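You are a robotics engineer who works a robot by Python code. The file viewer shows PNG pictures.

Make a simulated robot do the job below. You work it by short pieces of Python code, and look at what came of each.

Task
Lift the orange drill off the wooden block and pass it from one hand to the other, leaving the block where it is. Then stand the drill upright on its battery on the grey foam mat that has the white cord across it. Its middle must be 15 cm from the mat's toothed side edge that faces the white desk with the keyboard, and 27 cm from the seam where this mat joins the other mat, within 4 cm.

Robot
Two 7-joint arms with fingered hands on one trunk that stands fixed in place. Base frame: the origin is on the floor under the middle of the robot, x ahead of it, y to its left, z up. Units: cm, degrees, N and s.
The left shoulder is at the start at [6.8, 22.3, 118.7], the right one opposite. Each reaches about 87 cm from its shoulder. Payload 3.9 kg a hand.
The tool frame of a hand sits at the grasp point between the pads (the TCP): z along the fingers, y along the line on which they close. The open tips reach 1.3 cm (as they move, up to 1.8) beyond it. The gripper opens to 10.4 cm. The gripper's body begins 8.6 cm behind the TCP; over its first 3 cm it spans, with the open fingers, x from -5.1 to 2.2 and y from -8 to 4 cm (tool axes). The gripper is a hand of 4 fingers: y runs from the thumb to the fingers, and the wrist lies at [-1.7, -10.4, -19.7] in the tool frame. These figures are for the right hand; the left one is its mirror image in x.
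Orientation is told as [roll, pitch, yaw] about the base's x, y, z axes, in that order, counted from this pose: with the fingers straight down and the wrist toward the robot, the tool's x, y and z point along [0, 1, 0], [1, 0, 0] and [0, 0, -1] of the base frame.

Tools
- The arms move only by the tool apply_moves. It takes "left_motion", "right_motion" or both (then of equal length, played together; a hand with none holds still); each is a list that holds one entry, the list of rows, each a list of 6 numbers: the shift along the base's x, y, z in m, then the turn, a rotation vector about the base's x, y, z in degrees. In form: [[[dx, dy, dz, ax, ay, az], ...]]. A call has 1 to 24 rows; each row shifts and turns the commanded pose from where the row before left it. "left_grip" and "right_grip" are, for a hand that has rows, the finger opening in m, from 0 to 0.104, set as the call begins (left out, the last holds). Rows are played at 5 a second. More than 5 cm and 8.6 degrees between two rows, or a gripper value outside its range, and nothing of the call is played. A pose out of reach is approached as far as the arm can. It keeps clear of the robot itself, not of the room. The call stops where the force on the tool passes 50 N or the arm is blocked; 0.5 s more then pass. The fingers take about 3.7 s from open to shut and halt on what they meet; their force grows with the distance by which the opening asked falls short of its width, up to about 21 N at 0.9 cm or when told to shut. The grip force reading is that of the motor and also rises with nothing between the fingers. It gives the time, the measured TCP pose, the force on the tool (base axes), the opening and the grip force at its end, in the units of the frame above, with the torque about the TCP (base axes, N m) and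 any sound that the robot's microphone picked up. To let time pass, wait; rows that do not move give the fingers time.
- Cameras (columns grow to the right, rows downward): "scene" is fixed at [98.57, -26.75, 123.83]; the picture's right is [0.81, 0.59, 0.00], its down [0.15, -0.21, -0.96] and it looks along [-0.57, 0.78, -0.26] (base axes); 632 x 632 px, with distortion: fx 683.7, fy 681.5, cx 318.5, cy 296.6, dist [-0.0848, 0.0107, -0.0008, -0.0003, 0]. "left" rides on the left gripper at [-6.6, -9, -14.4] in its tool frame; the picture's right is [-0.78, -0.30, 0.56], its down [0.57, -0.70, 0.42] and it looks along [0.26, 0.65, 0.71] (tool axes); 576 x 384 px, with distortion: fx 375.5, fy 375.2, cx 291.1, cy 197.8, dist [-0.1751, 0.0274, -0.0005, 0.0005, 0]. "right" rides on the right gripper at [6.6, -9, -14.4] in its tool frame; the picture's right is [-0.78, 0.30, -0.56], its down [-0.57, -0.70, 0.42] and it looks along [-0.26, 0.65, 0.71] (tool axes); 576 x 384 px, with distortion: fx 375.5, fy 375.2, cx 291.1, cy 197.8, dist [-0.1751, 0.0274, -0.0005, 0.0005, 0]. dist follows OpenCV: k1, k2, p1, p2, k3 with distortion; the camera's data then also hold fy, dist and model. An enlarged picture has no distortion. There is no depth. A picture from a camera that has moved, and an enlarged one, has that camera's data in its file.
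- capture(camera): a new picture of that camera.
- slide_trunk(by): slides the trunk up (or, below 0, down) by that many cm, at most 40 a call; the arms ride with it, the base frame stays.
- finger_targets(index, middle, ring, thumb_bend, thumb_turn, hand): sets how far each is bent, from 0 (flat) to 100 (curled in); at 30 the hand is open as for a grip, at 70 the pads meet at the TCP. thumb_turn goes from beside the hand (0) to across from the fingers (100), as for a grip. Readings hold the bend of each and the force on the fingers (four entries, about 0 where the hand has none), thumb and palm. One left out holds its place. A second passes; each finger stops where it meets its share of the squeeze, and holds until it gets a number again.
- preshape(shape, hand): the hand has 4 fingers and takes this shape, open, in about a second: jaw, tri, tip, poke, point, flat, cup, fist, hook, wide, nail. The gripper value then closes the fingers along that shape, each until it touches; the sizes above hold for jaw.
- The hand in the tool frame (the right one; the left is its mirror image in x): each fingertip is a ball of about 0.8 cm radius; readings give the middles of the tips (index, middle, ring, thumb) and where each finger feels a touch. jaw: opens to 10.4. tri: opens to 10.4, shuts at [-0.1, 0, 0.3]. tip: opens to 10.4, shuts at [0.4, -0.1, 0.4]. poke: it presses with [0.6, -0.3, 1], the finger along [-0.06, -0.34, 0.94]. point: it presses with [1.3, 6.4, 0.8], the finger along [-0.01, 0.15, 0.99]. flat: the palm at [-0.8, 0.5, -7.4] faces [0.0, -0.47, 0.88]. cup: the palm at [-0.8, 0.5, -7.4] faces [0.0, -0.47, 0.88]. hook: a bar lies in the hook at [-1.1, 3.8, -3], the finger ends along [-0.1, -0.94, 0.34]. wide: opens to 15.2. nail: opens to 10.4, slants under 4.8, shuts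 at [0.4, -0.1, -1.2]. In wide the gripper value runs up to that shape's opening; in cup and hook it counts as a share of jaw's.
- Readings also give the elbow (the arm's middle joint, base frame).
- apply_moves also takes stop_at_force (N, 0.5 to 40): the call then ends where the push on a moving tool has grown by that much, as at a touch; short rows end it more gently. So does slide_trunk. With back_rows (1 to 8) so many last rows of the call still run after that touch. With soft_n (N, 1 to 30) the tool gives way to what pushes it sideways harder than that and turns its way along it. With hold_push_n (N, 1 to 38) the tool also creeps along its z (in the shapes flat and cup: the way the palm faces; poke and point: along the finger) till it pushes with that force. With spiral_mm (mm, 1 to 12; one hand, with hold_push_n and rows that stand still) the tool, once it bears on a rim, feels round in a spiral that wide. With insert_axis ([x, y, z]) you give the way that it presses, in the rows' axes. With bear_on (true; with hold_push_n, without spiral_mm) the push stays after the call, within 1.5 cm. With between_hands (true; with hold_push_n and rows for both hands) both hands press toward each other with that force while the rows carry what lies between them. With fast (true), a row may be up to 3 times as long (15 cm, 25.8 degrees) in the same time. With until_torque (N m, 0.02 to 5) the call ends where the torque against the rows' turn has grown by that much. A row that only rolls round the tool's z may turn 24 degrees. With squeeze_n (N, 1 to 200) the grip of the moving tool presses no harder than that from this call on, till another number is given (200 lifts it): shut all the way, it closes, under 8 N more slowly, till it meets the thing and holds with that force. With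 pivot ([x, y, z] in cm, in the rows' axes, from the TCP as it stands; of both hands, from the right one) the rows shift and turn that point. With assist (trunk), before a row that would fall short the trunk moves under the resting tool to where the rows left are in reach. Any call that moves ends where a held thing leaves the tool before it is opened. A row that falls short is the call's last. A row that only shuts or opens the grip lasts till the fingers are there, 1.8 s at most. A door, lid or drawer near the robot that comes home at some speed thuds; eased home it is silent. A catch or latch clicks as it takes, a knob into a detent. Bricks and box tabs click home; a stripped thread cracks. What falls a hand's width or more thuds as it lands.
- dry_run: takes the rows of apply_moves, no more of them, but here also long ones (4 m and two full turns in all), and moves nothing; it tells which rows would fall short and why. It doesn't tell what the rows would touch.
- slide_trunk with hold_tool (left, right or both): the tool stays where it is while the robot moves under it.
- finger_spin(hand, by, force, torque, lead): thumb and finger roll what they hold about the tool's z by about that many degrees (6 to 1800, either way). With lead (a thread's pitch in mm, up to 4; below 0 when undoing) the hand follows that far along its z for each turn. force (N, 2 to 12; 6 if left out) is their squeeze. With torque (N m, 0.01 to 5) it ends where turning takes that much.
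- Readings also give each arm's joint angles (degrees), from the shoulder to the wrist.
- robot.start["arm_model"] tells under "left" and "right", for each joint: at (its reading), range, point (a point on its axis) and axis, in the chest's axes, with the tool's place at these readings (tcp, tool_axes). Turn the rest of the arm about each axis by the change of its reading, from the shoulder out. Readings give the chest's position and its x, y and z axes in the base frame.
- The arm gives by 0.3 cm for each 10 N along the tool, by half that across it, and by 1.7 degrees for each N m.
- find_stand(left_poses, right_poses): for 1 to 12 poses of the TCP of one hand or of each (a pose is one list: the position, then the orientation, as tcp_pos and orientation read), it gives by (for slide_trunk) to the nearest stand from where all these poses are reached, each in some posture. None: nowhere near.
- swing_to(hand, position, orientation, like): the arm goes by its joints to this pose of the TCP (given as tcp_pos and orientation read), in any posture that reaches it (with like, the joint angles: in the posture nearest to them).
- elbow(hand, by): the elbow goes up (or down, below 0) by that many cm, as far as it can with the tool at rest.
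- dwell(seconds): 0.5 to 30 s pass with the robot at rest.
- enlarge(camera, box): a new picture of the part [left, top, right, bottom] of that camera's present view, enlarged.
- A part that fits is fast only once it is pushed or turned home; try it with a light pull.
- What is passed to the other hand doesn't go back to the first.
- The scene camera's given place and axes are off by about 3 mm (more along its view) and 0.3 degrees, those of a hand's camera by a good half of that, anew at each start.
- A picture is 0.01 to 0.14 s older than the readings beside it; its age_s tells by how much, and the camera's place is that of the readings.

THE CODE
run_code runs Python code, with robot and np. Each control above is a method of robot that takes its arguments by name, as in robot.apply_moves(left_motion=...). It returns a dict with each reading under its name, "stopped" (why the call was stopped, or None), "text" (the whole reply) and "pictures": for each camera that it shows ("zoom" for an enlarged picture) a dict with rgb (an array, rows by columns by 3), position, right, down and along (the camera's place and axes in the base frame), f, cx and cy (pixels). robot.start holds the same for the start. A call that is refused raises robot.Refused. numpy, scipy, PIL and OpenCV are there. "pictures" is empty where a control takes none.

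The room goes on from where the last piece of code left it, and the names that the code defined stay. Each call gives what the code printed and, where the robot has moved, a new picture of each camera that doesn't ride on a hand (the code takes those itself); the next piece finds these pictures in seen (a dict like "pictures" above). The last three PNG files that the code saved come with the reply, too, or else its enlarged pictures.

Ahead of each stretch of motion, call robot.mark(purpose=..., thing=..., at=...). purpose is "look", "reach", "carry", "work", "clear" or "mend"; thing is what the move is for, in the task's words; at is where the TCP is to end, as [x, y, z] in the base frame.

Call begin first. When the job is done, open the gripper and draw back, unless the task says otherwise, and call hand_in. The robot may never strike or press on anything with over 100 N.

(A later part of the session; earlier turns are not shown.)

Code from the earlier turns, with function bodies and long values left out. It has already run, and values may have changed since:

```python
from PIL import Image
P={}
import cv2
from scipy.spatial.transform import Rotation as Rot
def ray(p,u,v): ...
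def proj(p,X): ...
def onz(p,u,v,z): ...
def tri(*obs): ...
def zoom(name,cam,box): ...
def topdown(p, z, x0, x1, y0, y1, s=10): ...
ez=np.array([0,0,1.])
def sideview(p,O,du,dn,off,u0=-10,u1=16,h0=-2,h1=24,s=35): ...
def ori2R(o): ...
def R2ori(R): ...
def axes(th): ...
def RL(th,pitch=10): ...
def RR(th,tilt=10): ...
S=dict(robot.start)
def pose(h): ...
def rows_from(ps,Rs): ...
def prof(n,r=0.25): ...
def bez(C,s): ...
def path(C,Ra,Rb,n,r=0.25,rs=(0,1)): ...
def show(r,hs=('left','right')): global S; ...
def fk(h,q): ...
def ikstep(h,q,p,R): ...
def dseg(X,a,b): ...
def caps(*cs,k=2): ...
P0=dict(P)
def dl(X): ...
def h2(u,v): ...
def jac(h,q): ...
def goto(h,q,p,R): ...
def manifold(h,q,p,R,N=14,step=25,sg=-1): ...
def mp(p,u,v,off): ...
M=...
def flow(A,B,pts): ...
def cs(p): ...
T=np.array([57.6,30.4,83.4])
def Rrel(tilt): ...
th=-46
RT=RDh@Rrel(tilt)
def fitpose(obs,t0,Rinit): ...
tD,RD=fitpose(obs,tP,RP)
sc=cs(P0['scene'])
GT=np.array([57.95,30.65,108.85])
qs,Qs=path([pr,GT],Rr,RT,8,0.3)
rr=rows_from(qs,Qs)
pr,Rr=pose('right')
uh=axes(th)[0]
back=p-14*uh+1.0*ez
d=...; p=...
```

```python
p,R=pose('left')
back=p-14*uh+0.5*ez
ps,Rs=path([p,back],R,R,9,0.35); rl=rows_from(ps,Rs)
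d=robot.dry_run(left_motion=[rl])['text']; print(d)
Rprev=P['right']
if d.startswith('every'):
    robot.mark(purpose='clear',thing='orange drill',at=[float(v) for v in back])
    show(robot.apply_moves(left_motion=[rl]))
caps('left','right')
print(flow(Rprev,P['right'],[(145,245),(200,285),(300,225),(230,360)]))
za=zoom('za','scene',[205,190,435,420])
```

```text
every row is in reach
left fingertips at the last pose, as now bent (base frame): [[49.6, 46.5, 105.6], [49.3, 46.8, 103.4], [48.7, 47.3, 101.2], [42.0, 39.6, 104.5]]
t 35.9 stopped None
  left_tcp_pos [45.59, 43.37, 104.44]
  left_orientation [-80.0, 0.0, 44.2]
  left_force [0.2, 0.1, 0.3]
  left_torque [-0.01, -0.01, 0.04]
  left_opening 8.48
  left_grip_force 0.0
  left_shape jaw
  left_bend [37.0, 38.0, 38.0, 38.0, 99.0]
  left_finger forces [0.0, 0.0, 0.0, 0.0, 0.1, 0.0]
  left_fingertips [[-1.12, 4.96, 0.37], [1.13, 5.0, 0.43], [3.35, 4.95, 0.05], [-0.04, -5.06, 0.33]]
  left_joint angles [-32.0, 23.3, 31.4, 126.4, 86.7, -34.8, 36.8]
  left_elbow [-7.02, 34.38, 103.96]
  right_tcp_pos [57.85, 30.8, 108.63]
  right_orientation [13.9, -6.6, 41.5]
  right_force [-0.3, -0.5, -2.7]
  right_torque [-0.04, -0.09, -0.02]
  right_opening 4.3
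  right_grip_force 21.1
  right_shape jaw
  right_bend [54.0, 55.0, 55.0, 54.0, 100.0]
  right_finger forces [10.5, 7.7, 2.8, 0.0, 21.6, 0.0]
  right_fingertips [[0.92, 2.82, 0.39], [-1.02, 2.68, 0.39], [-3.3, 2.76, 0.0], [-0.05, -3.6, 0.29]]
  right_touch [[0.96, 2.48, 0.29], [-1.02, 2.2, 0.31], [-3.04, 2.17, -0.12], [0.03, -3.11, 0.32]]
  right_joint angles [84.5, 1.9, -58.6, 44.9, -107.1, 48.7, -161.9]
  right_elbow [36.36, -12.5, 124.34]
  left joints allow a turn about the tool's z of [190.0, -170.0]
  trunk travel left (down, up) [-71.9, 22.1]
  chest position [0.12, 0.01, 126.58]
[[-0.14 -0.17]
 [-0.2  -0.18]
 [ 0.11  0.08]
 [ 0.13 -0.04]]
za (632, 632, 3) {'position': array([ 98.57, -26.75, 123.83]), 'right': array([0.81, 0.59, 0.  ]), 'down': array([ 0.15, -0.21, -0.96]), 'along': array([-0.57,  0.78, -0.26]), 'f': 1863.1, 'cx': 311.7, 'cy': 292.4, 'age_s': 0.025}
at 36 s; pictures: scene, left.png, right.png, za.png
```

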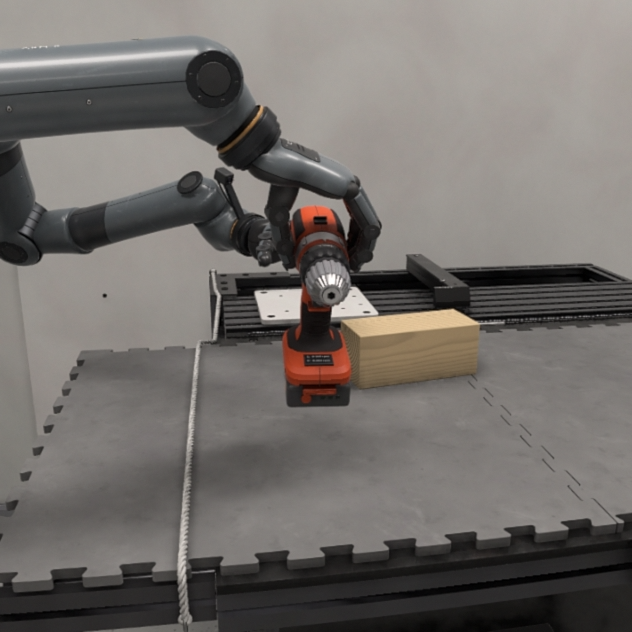

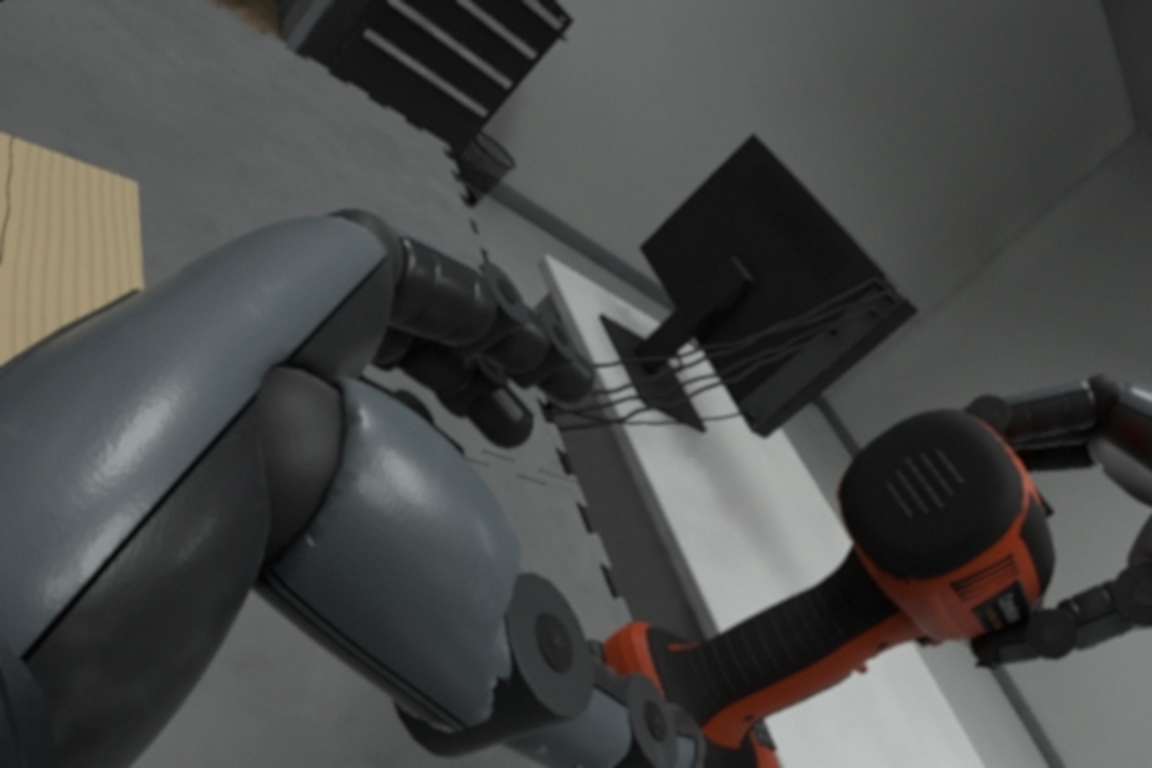

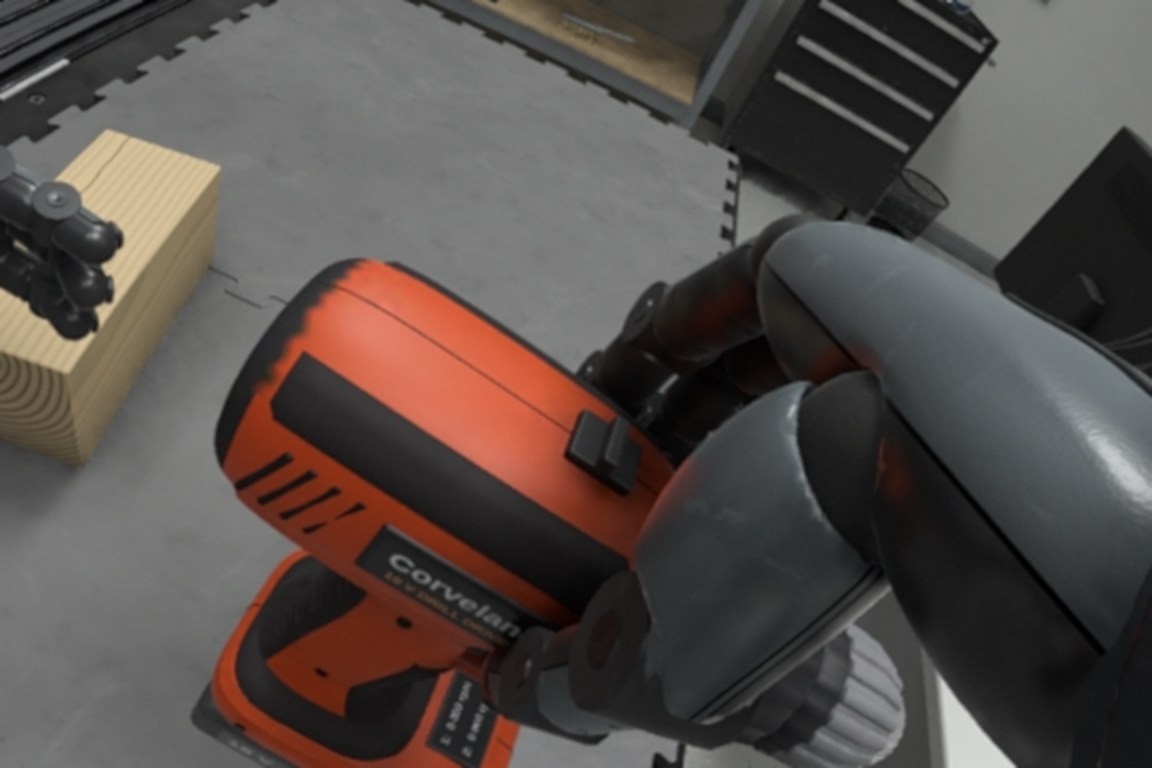

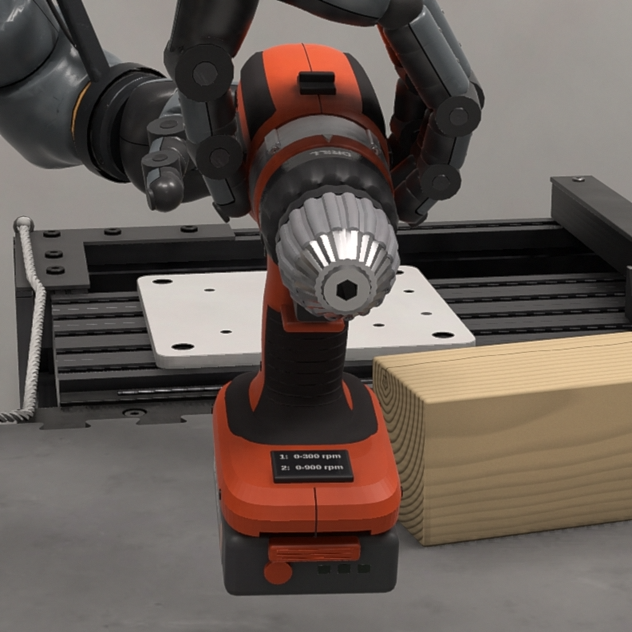

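```python
Rc=P['right']; zc=cs(za); L=P['left']
obs=[('tip',zc,347,290),('gear',zc,316,74),('l1',zc,274,481),('l2',zc,273,451),('l3',zc,353,480),
 ('gear',Rc,*h2(620,446)),('p1',Rc,*h2(386,526)),('p4',Rc,*h2(356,564)),('l1',Rc,*h2(476,767)),('l2',Rc,*h2(426,745)),('su',Rc,*h2(404,623)),('sl',Rc,*h2(321,672)),('fr',Rc,*h2(242,716)),
 ('su',L,*h2(884,643)),('sl',L,*h2(748,718))]
tD,RD=fitpose(obs,tD,RD)
for k,pp_,u,v in obs: print(k,proj(pp_,tD+RD@M[k])[0]-[u,v])
fitpose(obs[:5],tD,RD); fitpose(obs[5:13],tD,RD); fitpose(obs[:13],tD,RD)
# mat lines from the first scene picture
def fitline(pts):
    pts=np.array(pts)[:,:2]; c=pts.mean(0); d=np.linalg.svd(pts-c)[2][0]; return c,d
def td(u,v): return np.array([110-v/10,75-u/10])
seamA=[td(*a) for a in [(345,232),(297,280),(253,324),(209,368),(166,412),(122,456)]]
seamB=[td(*a) for a in [(329,270),(286,313),(241,357),(198,401),(154,445),(111,488)]]
tipsE=[td(*a) for a in [(404,252),(448,296),(492,340),(536,384),(579,428),(624,472),(710,560),(754,604)]]
rootsE=[td(*a) for a in [(380,254),(424,298),(468,342),(512,386),(556,430),(600,474),(688,562),(731,605)]]
for nm,pts in [('seamA',seamA),('seamB',seamB),('tips',tipsE),('roots',rootsE)]:
    c,d=fitline(pts); n=np.array([-d[1],d[0]]); print(nm,c,d,'dist of T',abs((T[:2]-c)@n).round(2))
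im=topdown(sc,83.4,30,110,-5,75,10)
for q in seamA+seamB+tipsE+rootsE+[T[:2]]: cv2.circle(im,(int((75-q[1])*10),int((110-q[0])*10)),2,(255,0,0),-1)
Image.fromarray(im).save('a.png')
```

```text
rms cm 0.179 t [55.35 32.8  93.  ] rpy [ -0.94  10.1  -50.7 ]
tip [-3.42  2.9 ]
gear [8.32 0.15]
l1 [6.61 2.54]
l2 [5.47 1.78]
l3 [ 8.81 -0.02]
gear [0.46 0.53]
p1 [-2.47 -1.2 ]
p4 [-3.   -0.81]
l1 [-1.39  6.67]
l2 [-1.66  2.53]
su [-1.6   1.08]
sl [-0.46 -0.3 ]
fr [-2.26  2.04]
su [3.74 1.24]
sl [ 4.69 -1.58]
rms cm 0.055 t [54.79 32.79 92.91] rpy [ -1.2    9.83 -48.58]
rms cm 0.05 t [55.52 33.05 92.8 ] rpy [ -0.48  10.38 -48.62]
rms cm 0.156 t [55.31 32.78 93.13] rpy [ -0.83  10.3  -50.33]
seamA [75.47 51.8 ] [-0.71  0.71] dist of T 27.77
seamB [72.1  53.02] [-0.71  0.71] dist of T 26.25
tips [68.3  18.16] [-0.71 -0.7 ] dist of T 16.22
roots [68.11 20.51] [-0.71 -0.71] dist of T 14.42
at 36 s; pictures: a.png
```

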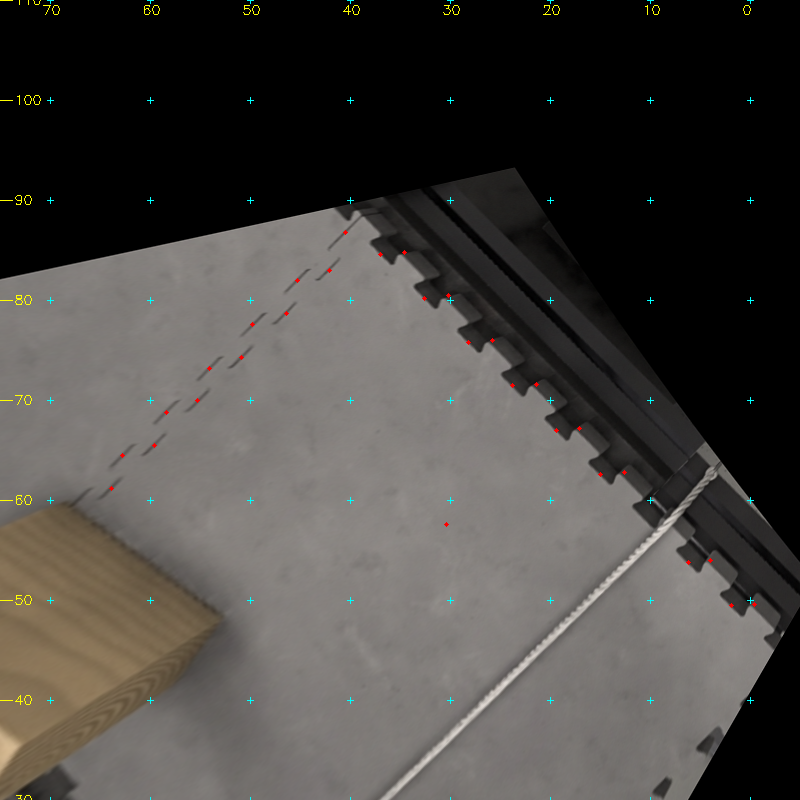

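```python
tD=np.array([55.35,32.95,92.9]); RD=Rot.from_euler('xyz',[-0.8,10.1,-48.6],degrees=True).as_matrix()
T=np.array([58.05,30.3,83.4])
pr,Rr=pose('right')
RDf=Rot.from_euler('z',-48.6,degrees=True).as_matrix(); tDf=T-0.8*RDf[:,0]
Rf=RDf@RD.T@Rr; pf=tDf+RDf@RD.T@(pr-tD); print(pf,R2ori(Rf),RD.T@(pr-tD))
qs,Qs=path([pr,pf+1.2*ez],Rr,Rf,11,0.35,rs=(0,0.9)); rr=rows_from(qs,Qs)
d=robot.dry_run(right_motion=[rr+[[0,0,-0.02,0,0,0]]])['text']; print(d)
Rprev=P['right']
if d.startswith('every'):
    robot.mark(purpose='carry',thing='orange drill',at=[float(v) for v in pf])
    show(robot.apply_moves(right_motion=[rr]),('right',))
caps('right')
print(flow(Rprev,P['right'],[(145,245),(200,285),(300,225),(230,360)]))
za=zoom('za','scene',[205,275,435,505])
```

```text
[58.   30.71 99.46] [ 3.72 -7.28 42.66] [ 0.46  0.23 16.06]
every row is in reach
right fingertips at the last pose, as now bent (base frame): [[59.6, 33.4, 99.1], [60.8, 31.8, 98.9], [62.2, 30.2, 99.2], [55.5, 28.3, 98.3]]
t 38.6 stopped None
  right_tcp_pos [57.99, 30.65, 100.95]
  right_orientation [3.6, -7.3, 42.7]
  right_force [0.4, -0.6, -3.4]
  right_torque [-0.02, -0.04, -0.01]
  right_opening 4.3
  right_grip_force 21.5
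  right_shape jaw
  right_bend [54.0, 55.0, 55.0, 55.0, 100.0]
  right_finger forces [10.3, 7.4, 2.7, 0.0, 21.2, 0.0]
  right_fingertips [[0.92, 2.82, 0.39], [-1.02, 2.68, 0.39], [-3.3, 2.76, 0.0], [-0.05, -3.6, 0.29]]
  right_touch [[0.98, 2.39, 0.33], [-0.94, 2.26, 0.38], [-3.12, 2.08, -0.06], [0.13, -3.07, 0.33]]
  right_joint angles [84.2, -1.5, -69.7, 42.3, -113.5, 42.5, -157.4]
  right_elbow [35.42, -10.75, 123.36]
  right joints allow a turn about the tool's z of [30.0, 0.0]
  trunk travel left (down, up) [-71.9, 22.1]
  chest position [0.12, 0.0, 126.55]
[[ 0.96 -2.71]
 [ 0.71 -1.48]
 [-1.92 -2.64]
 [-4.62 -2.14]]
za (632, 632, 3) {'position': array([ 98.57, -26.75, 123.83]), 'right': array([0.81, 0.59, 0.  ]), 'down': array([ 0.15, -0.21, -0.96]), 'along': array([-0.57,  0.78, -0.26]), 'f': 1853.1, 'cx': 311.5, 'cy': 58.6, 'age_s': 0.014}
at 39 s; pictures: scene, right.png, za.png
```

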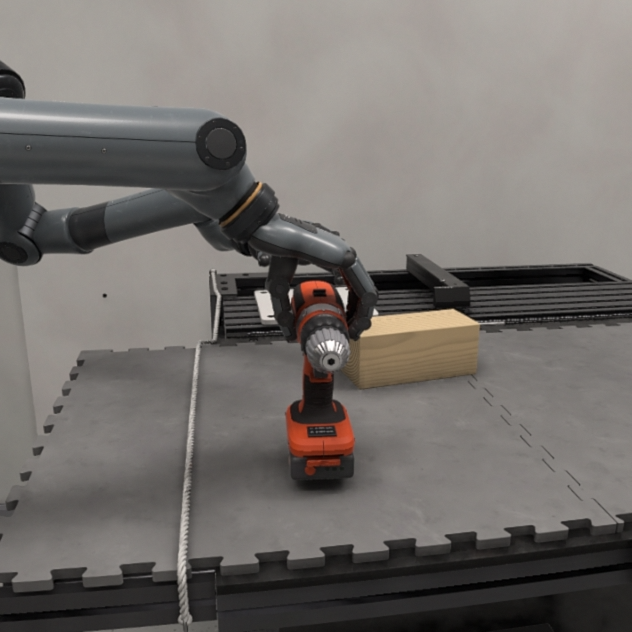

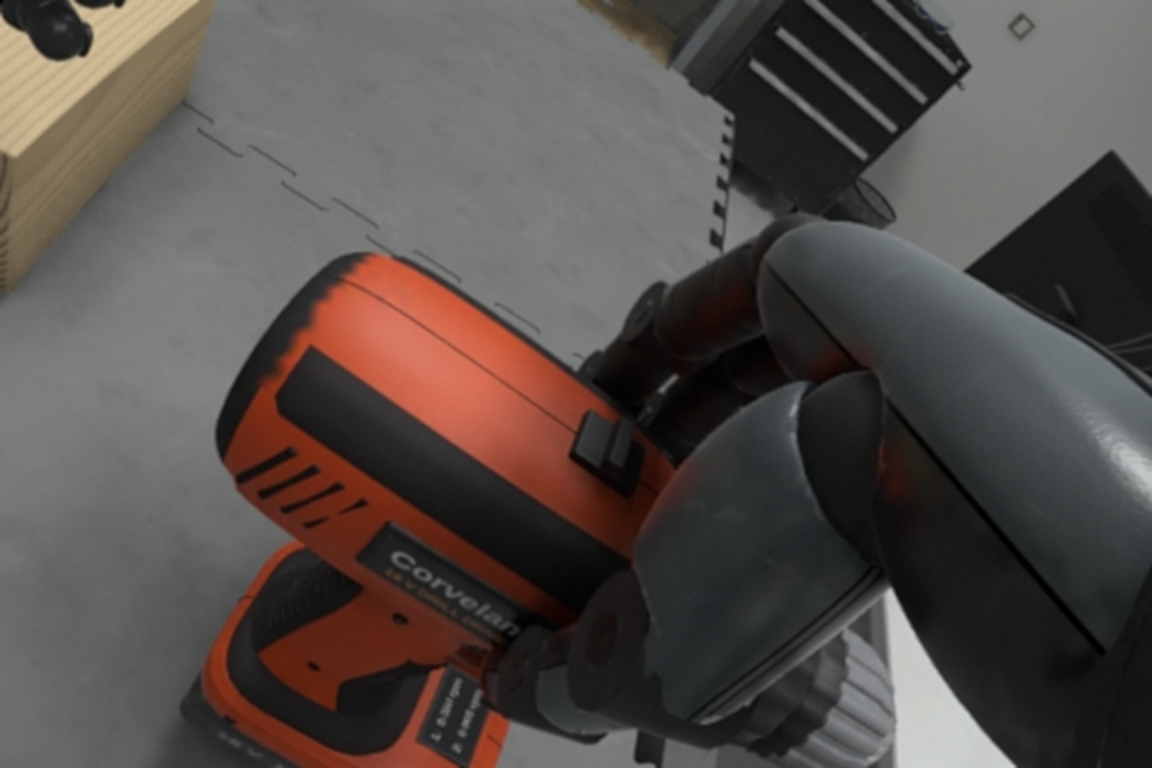

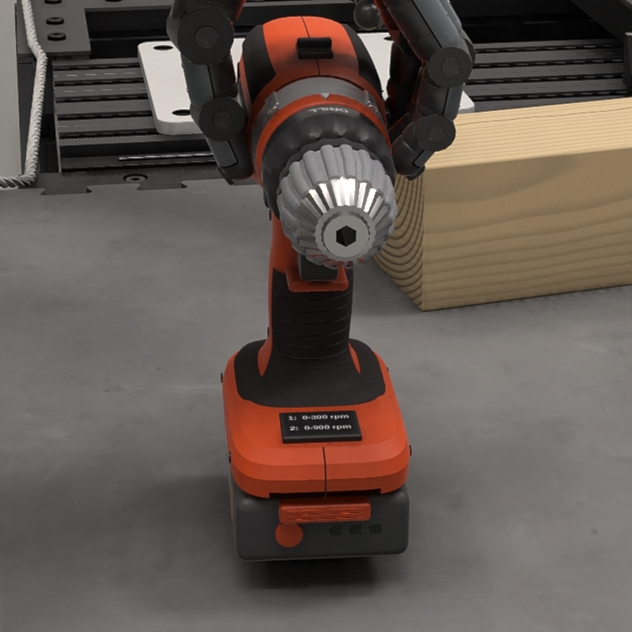

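```python
zc=cs(za)
fitpose([('tip',zc,346,236),('gear',zc,314,40),('l1',zc,283,441),('l2',zc,280,413),('l3',zc,361,438)],tDf,RDf)
Rprev=P['right']; zprev=za
robot.mark(purpose='carry',thing='orange drill',at=[float(v) for v in pf])
r=robot.apply_moves(right_motion=[[[0,0,-d,0,0,0] for d in (0.003,0.004,0.003,0.002,0.002,0.002,0.0015,0.0015)]],stop_at_force=3)
show(r,('right',))
caps('right')
print(flow(Rprev,P['right'],[(145,245),(200,285),(300,225),(230,360)]))
za=zoom('za','scene',[205,275,435,505]); print(flow(zprev,za,[(346,236),(320,425),(290,535)]))
```

```text
rms cm 0.041 t [56.6  31.07 84.67] rpy [ -0.47   1.34 -48.71]
t 40.4 stopped None
  right_tcp_pos [57.98, 30.9, 99.48]
  right_orientation [3.6, -7.5, 42.8]
  right_force [-1.0, 2.4, 0.9]
  right_torque [-0.02, -0.07, 0.03]
  right_opening 4.38
  right_grip_force 21.4
  right_shape jaw
  right_bend [54.0, 55.0, 55.0, 52.0, 99.0]
  right_finger forces [11.0, 7.6, 2.4, 0.0, 20.0, 0.1]
  right_fingertips [[0.92, 2.82, 0.39], [-1.02, 2.68, 0.39], [-3.3, 2.76, 0.0], [0.14, -3.73, 0.3]]
  right_touch [[0.91, 2.38, 0.26], [-1.02, 2.16, 0.29], [-3.1, 2.07, 0.04], [0.2, -2.97, 0.28]]
  right_joint angles [88.3, -2.0, -81.2, 39.7, -102.1, 36.6, -156.4]
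  right_elbow [35.69, -10.15, 124.7]
  right joints allow a turn about the tool's z of [30.0, 0.0]
  trunk travel left (down, up) [-71.9, 22.1]
  chest position [0.08, 0.14, 126.7]
[[-0.21 -2.42]
 [-0.68 -1.8 ]
 [-0.03 -1.02]
 [-0.68 -1.3 ]]
za (632, 632, 3) {'position': array([ 98.57, -26.75, 123.83]), 'right': array([0.81, 0.59, 0.  ]), 'down': array([ 0.15, -0.21, -0.96]), 'along': array([-0.57,  0.78, -0.26]), 'f': 1853.1, 'cx': 311.5, 'cy': 58.6, 'age_s': 0.035}
[[-0.9  35.69]
 [ 2.51 27.63]
 [ 2.94 26.48]]
at 40 s; pictures: scene, right.png, za.png
```

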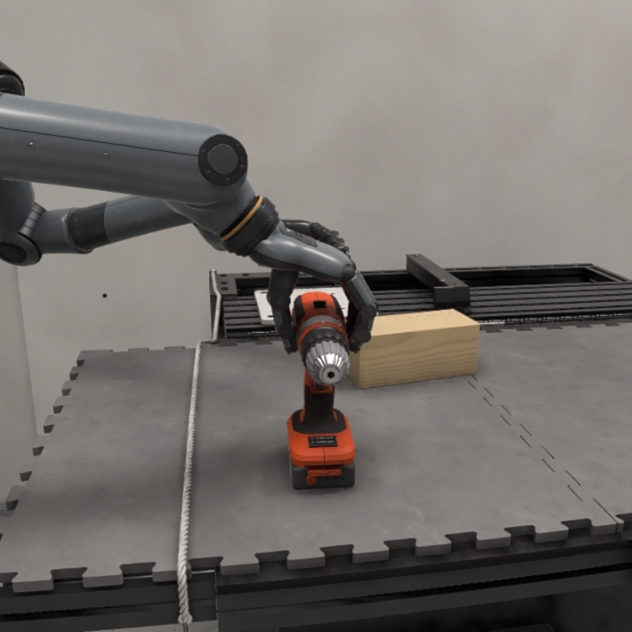

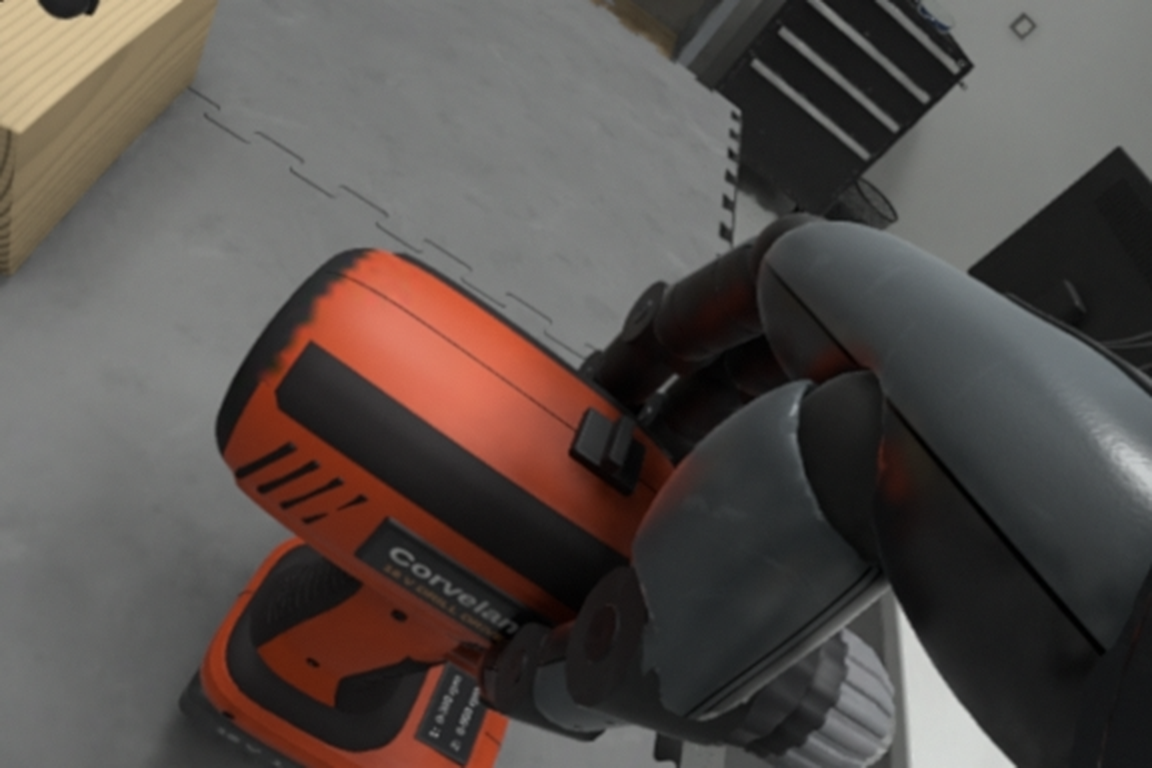

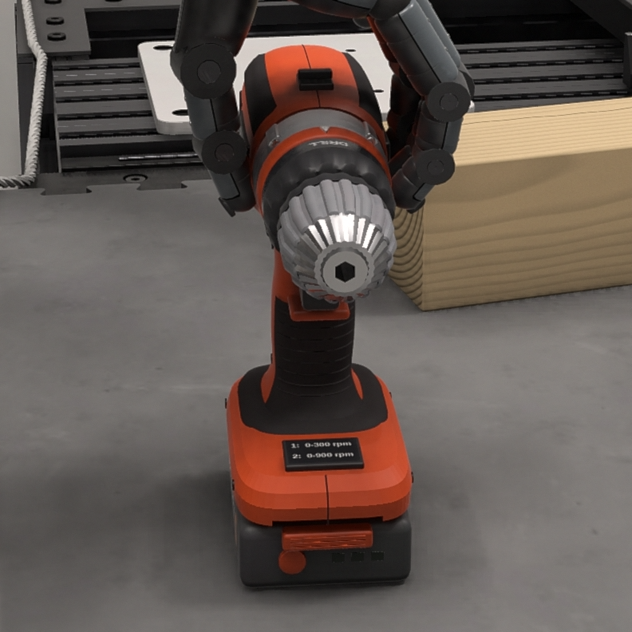

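```python
pr,Rr=pose('right')
end=pr+np.array([-7,-10,19.])
qs,Qs=path([pr,pr-11*Rr[:,2],pr+np.array([-2,-2.5,16.]),end],Rr,Rr,12,0.3); rr=rows_from(qs,Qs)
d=robot.dry_run(right_motion=[rr])['text']; print(d)
if d.startswith('every'):
    robot.mark(purpose='clear',thing='orange drill',at=[float(v) for v in end])
    show(robot.apply_moves(right_motion=[[[0]*6]],right_grip=0.10),('right',))
    if S['right_opening']>8.5 and max(S['right_finger forces'])<0.6:
        show(robot.apply_moves(right_motion=[rr]),('right',))
caps('left','right')
za=zoom('za','scene',[205,275,435,505])
```

```text
every row is in reach
right fingertips at the last pose, as now bent (base frame): [[52.6, 23.4, 118.1], [53.8, 21.8, 118.0], [55.2, 20.2, 118.2], [48.4, 18.4, 117.4]]
t 43.1 stopped None
  right_tcp_pos [58.03, 30.83, 99.25]
  right_orientation [3.7, -7.3, 42.8]
  right_force [0.7, -0.2, 0.9]
  right_mean force [0.09, 0.65, 0.07]
  right_torque [-0.01, 0.01, -0.02]
  right_opening 9.82
  right_grip_force 0.0
  right_shape jaw
  right_bend [32.0, 32.0, 31.0, 31.0, 98.0]
  right_finger forces [0.0, 0.1, 0.0, 0.0, 0.0, 0.0]
  right_fingertips [[1.19, 5.73, 0.29], [-1.06, 5.78, 0.48], [-3.54, 5.74, 0.16], [0.01, -5.8, 0.25]]
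  right_joint angles [88.0, -2.3, -81.1, 39.0, -101.9, 36.6, -157.1]
  right_elbow [35.67, -10.01, 124.49]
  right joints allow a turn about the tool's z of [30.0, 0.0]
  trunk travel left (down, up) [-71.9, 22.1]
  chest position [0.11, 0.09, 126.69]
t 45.8 stopped None
  right_tcp_pos [51.08, 20.67, 118.21]
  right_orientation [3.7, -7.5, 42.6]
  right_force [0.1, 0.2, -0.2]
  right_torque [0.03, -0.02, -0.02]
  right_opening 9.81
  right_grip_force 0.1
  right_shape jaw
  right_bend [32.0, 32.0, 31.0, 31.0, 98.0]
  right_finger forces [0.0, 0.1, 0.0, 0.1, 0.1, 0.0]
  right_fingertips [[1.19, 5.73, 0.29], [-1.06, 5.78, 0.48], [-3.54, 5.74, 0.16], [0.01, -5.8, 0.25]]
  right_joint angles [101.4, 31.6, -74.7, 84.7, -99.0, 53.5, -139.9]
  right_elbow [36.97, -23.71, 136.3]
  right joints allow a turn about the tool's z of [90.0, -20.0]
  trunk travel left (down, up) [-71.9, 22.1]
  chest position [0.08, -0.04, 126.64]
za (632, 632, 3) {'position': array([ 98.57, -26.75, 123.83]), 'right': array([0.81, 0.59, 0.  ]), 'down': array([ 0.15, -0.21, -0.96]), 'along': array([-0.57,  0.78, -0.26]), 'f': 1853.1, 'cx': 311.5, 'cy': 58.6, 'age_s': 0.015}
at 46 s; pictures: scene, left.png, right.png, za.png
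```

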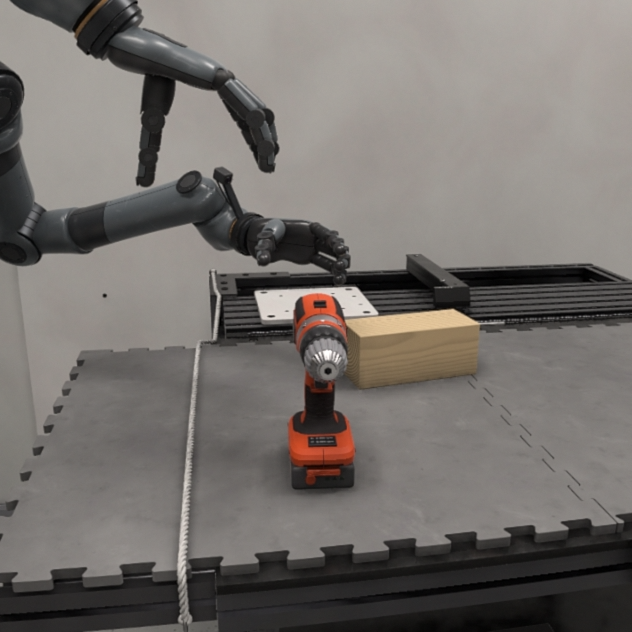

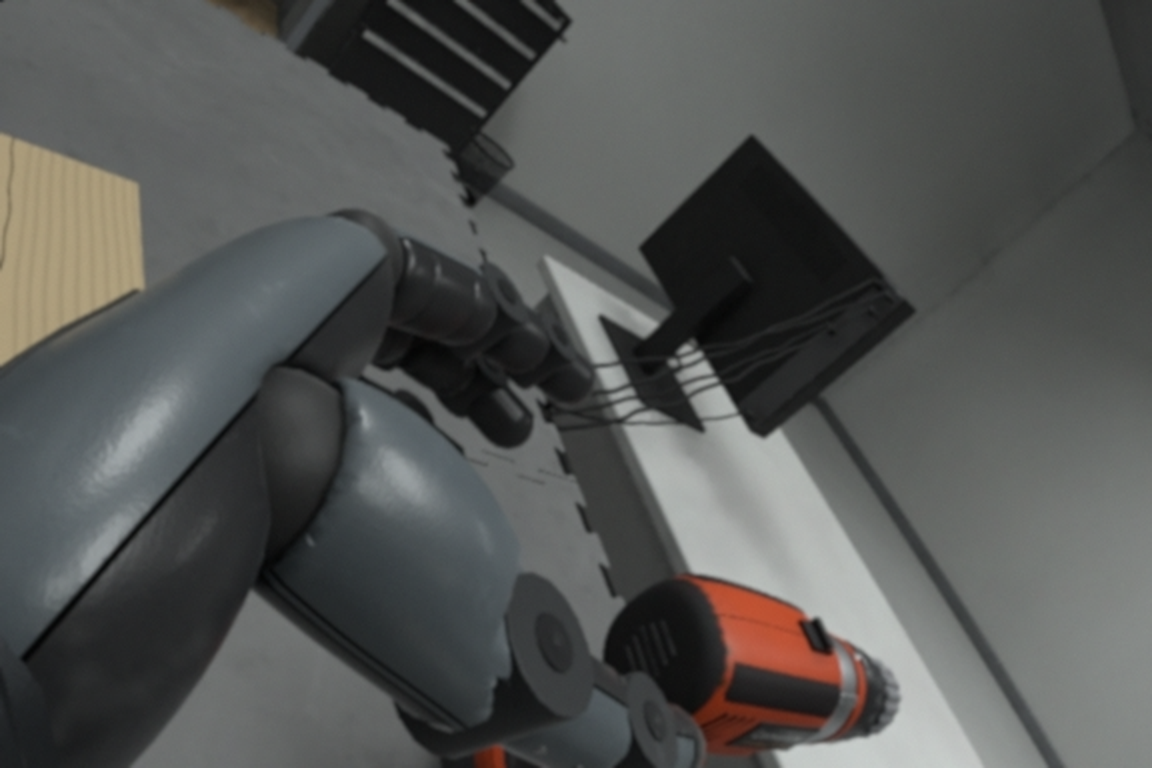

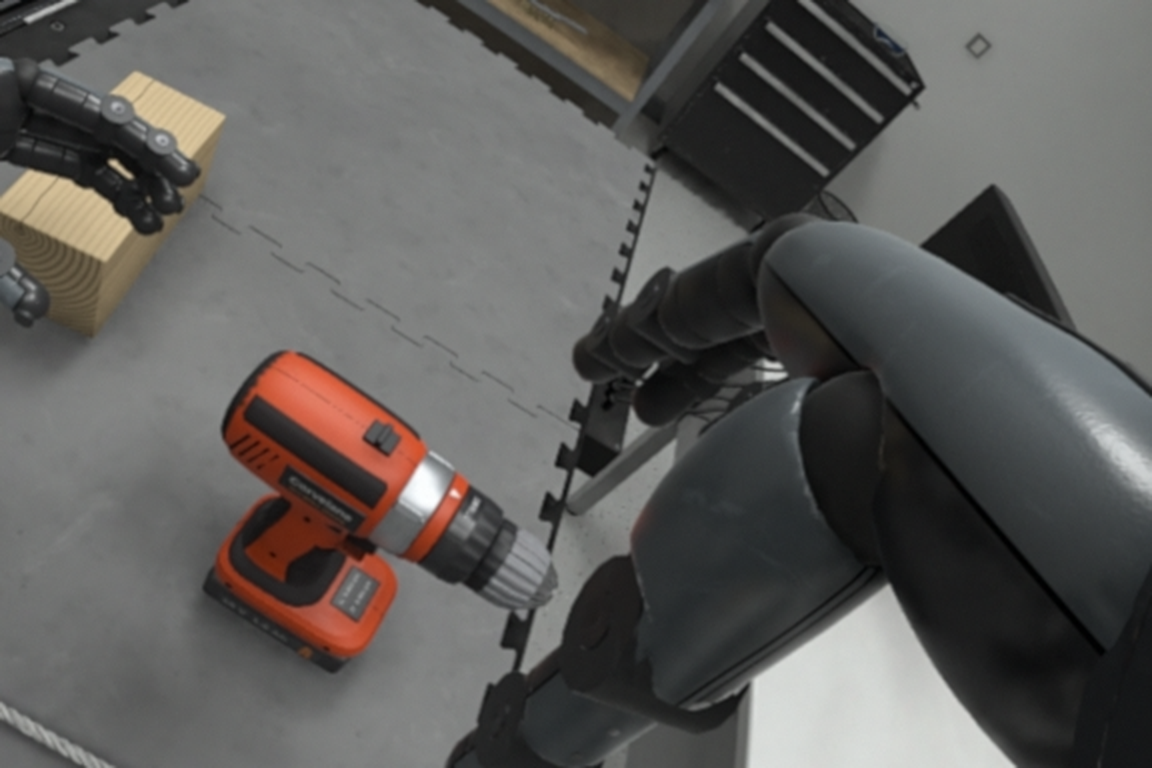

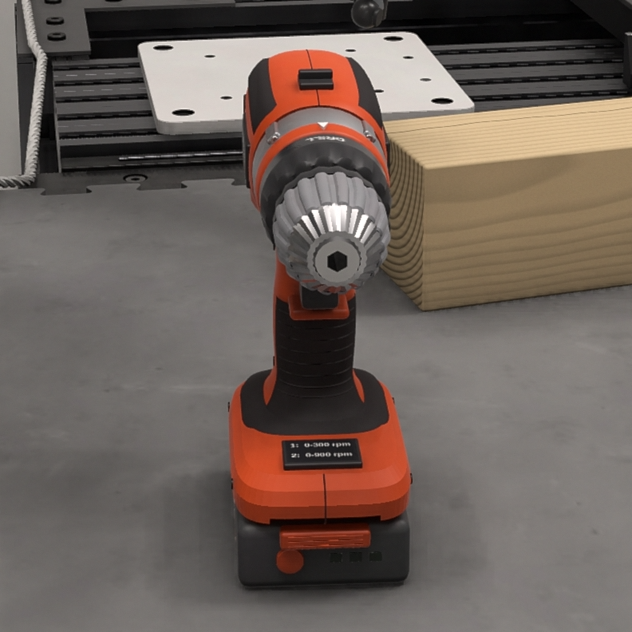

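```python
zc=cs(za); Rc=P['right']
o1=[('tip',zc,337,261),('gear',zc,315,72),('l1',zc,284,468),('l2',zc,282,440),('l3',zc,362,465)]
o2=[('gear',Rc,*h2(385,435)),('p1',Rc,*h2(288,466)),('p2',Rc,*h2(364,515)),('p4',Rc,*h2(278,481)),('su',Rc,*h2(307,519)),('sl',Rc,*h2(272,554)),('l1',Rc,*h2(356,622)),('l2',Rc,*h2(330,603)),('l3',Rc,*h2(380,583)),('A',Rc,*h2(306,652))]
for o in (o1,o2):
    t_,R_=fitpose(o,tDf,RDf)
    for nm,u in [('battery middle',0),('outline middle',1.4)]:
        X=(t_+R_@np.array([u,0,10 if u else 0]))[:2]; out={}
        for n2,pts in [('seamA',seamA),('seamB',seamB),('tips',tipsE),('roots',rootsE)]:
            c,d=fitline(pts); out[n2]=round(float(abs((X-c)@np.array([-d[1],d[0]]))),1)
        print(' ',nm,X,out)
now=robot.capture(camera='scene')['pictures']['scene']
print('block shift px',flow(P0['scene'],now,[(361,388),(478,373),(479,323)]))
```

```text
rms cm 0.032 t [56.54 31.51 83.09] rpy [ -0.04  -0.32 -50.49]
  battery middle [56.54 31.51] {'seamA': 27.7, 'seamB': 26.2, 'tips': 17.8, 'roots': 16.0}
  outline middle [57.4  30.48] {'seamA': 27.9, 'seamB': 26.3, 'tips': 16.4, 'roots': 14.6}
rms cm 0.052 t [57.7  31.64 82.46] rpy [ -0.15  -0.31 -50.63]
  battery middle [57.7  31.64] {'seamA': 26.8, 'seamB': 25.3, 'tips': 17.0, 'roots': 15.2}
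  outline middle [58.57 30.62] {'seamA': 26.9, 'seamB': 25.4, 'tips': 15.7, 'roots': 13.9}
block shift px [[ 0.93  0.08]
 [ 0.01  0.15]
 [ 0.1  -0.01]]
at 46 s; pictures: none, as the robot has not moved
```

Request:
hand_in()

```text
Handed in.
```

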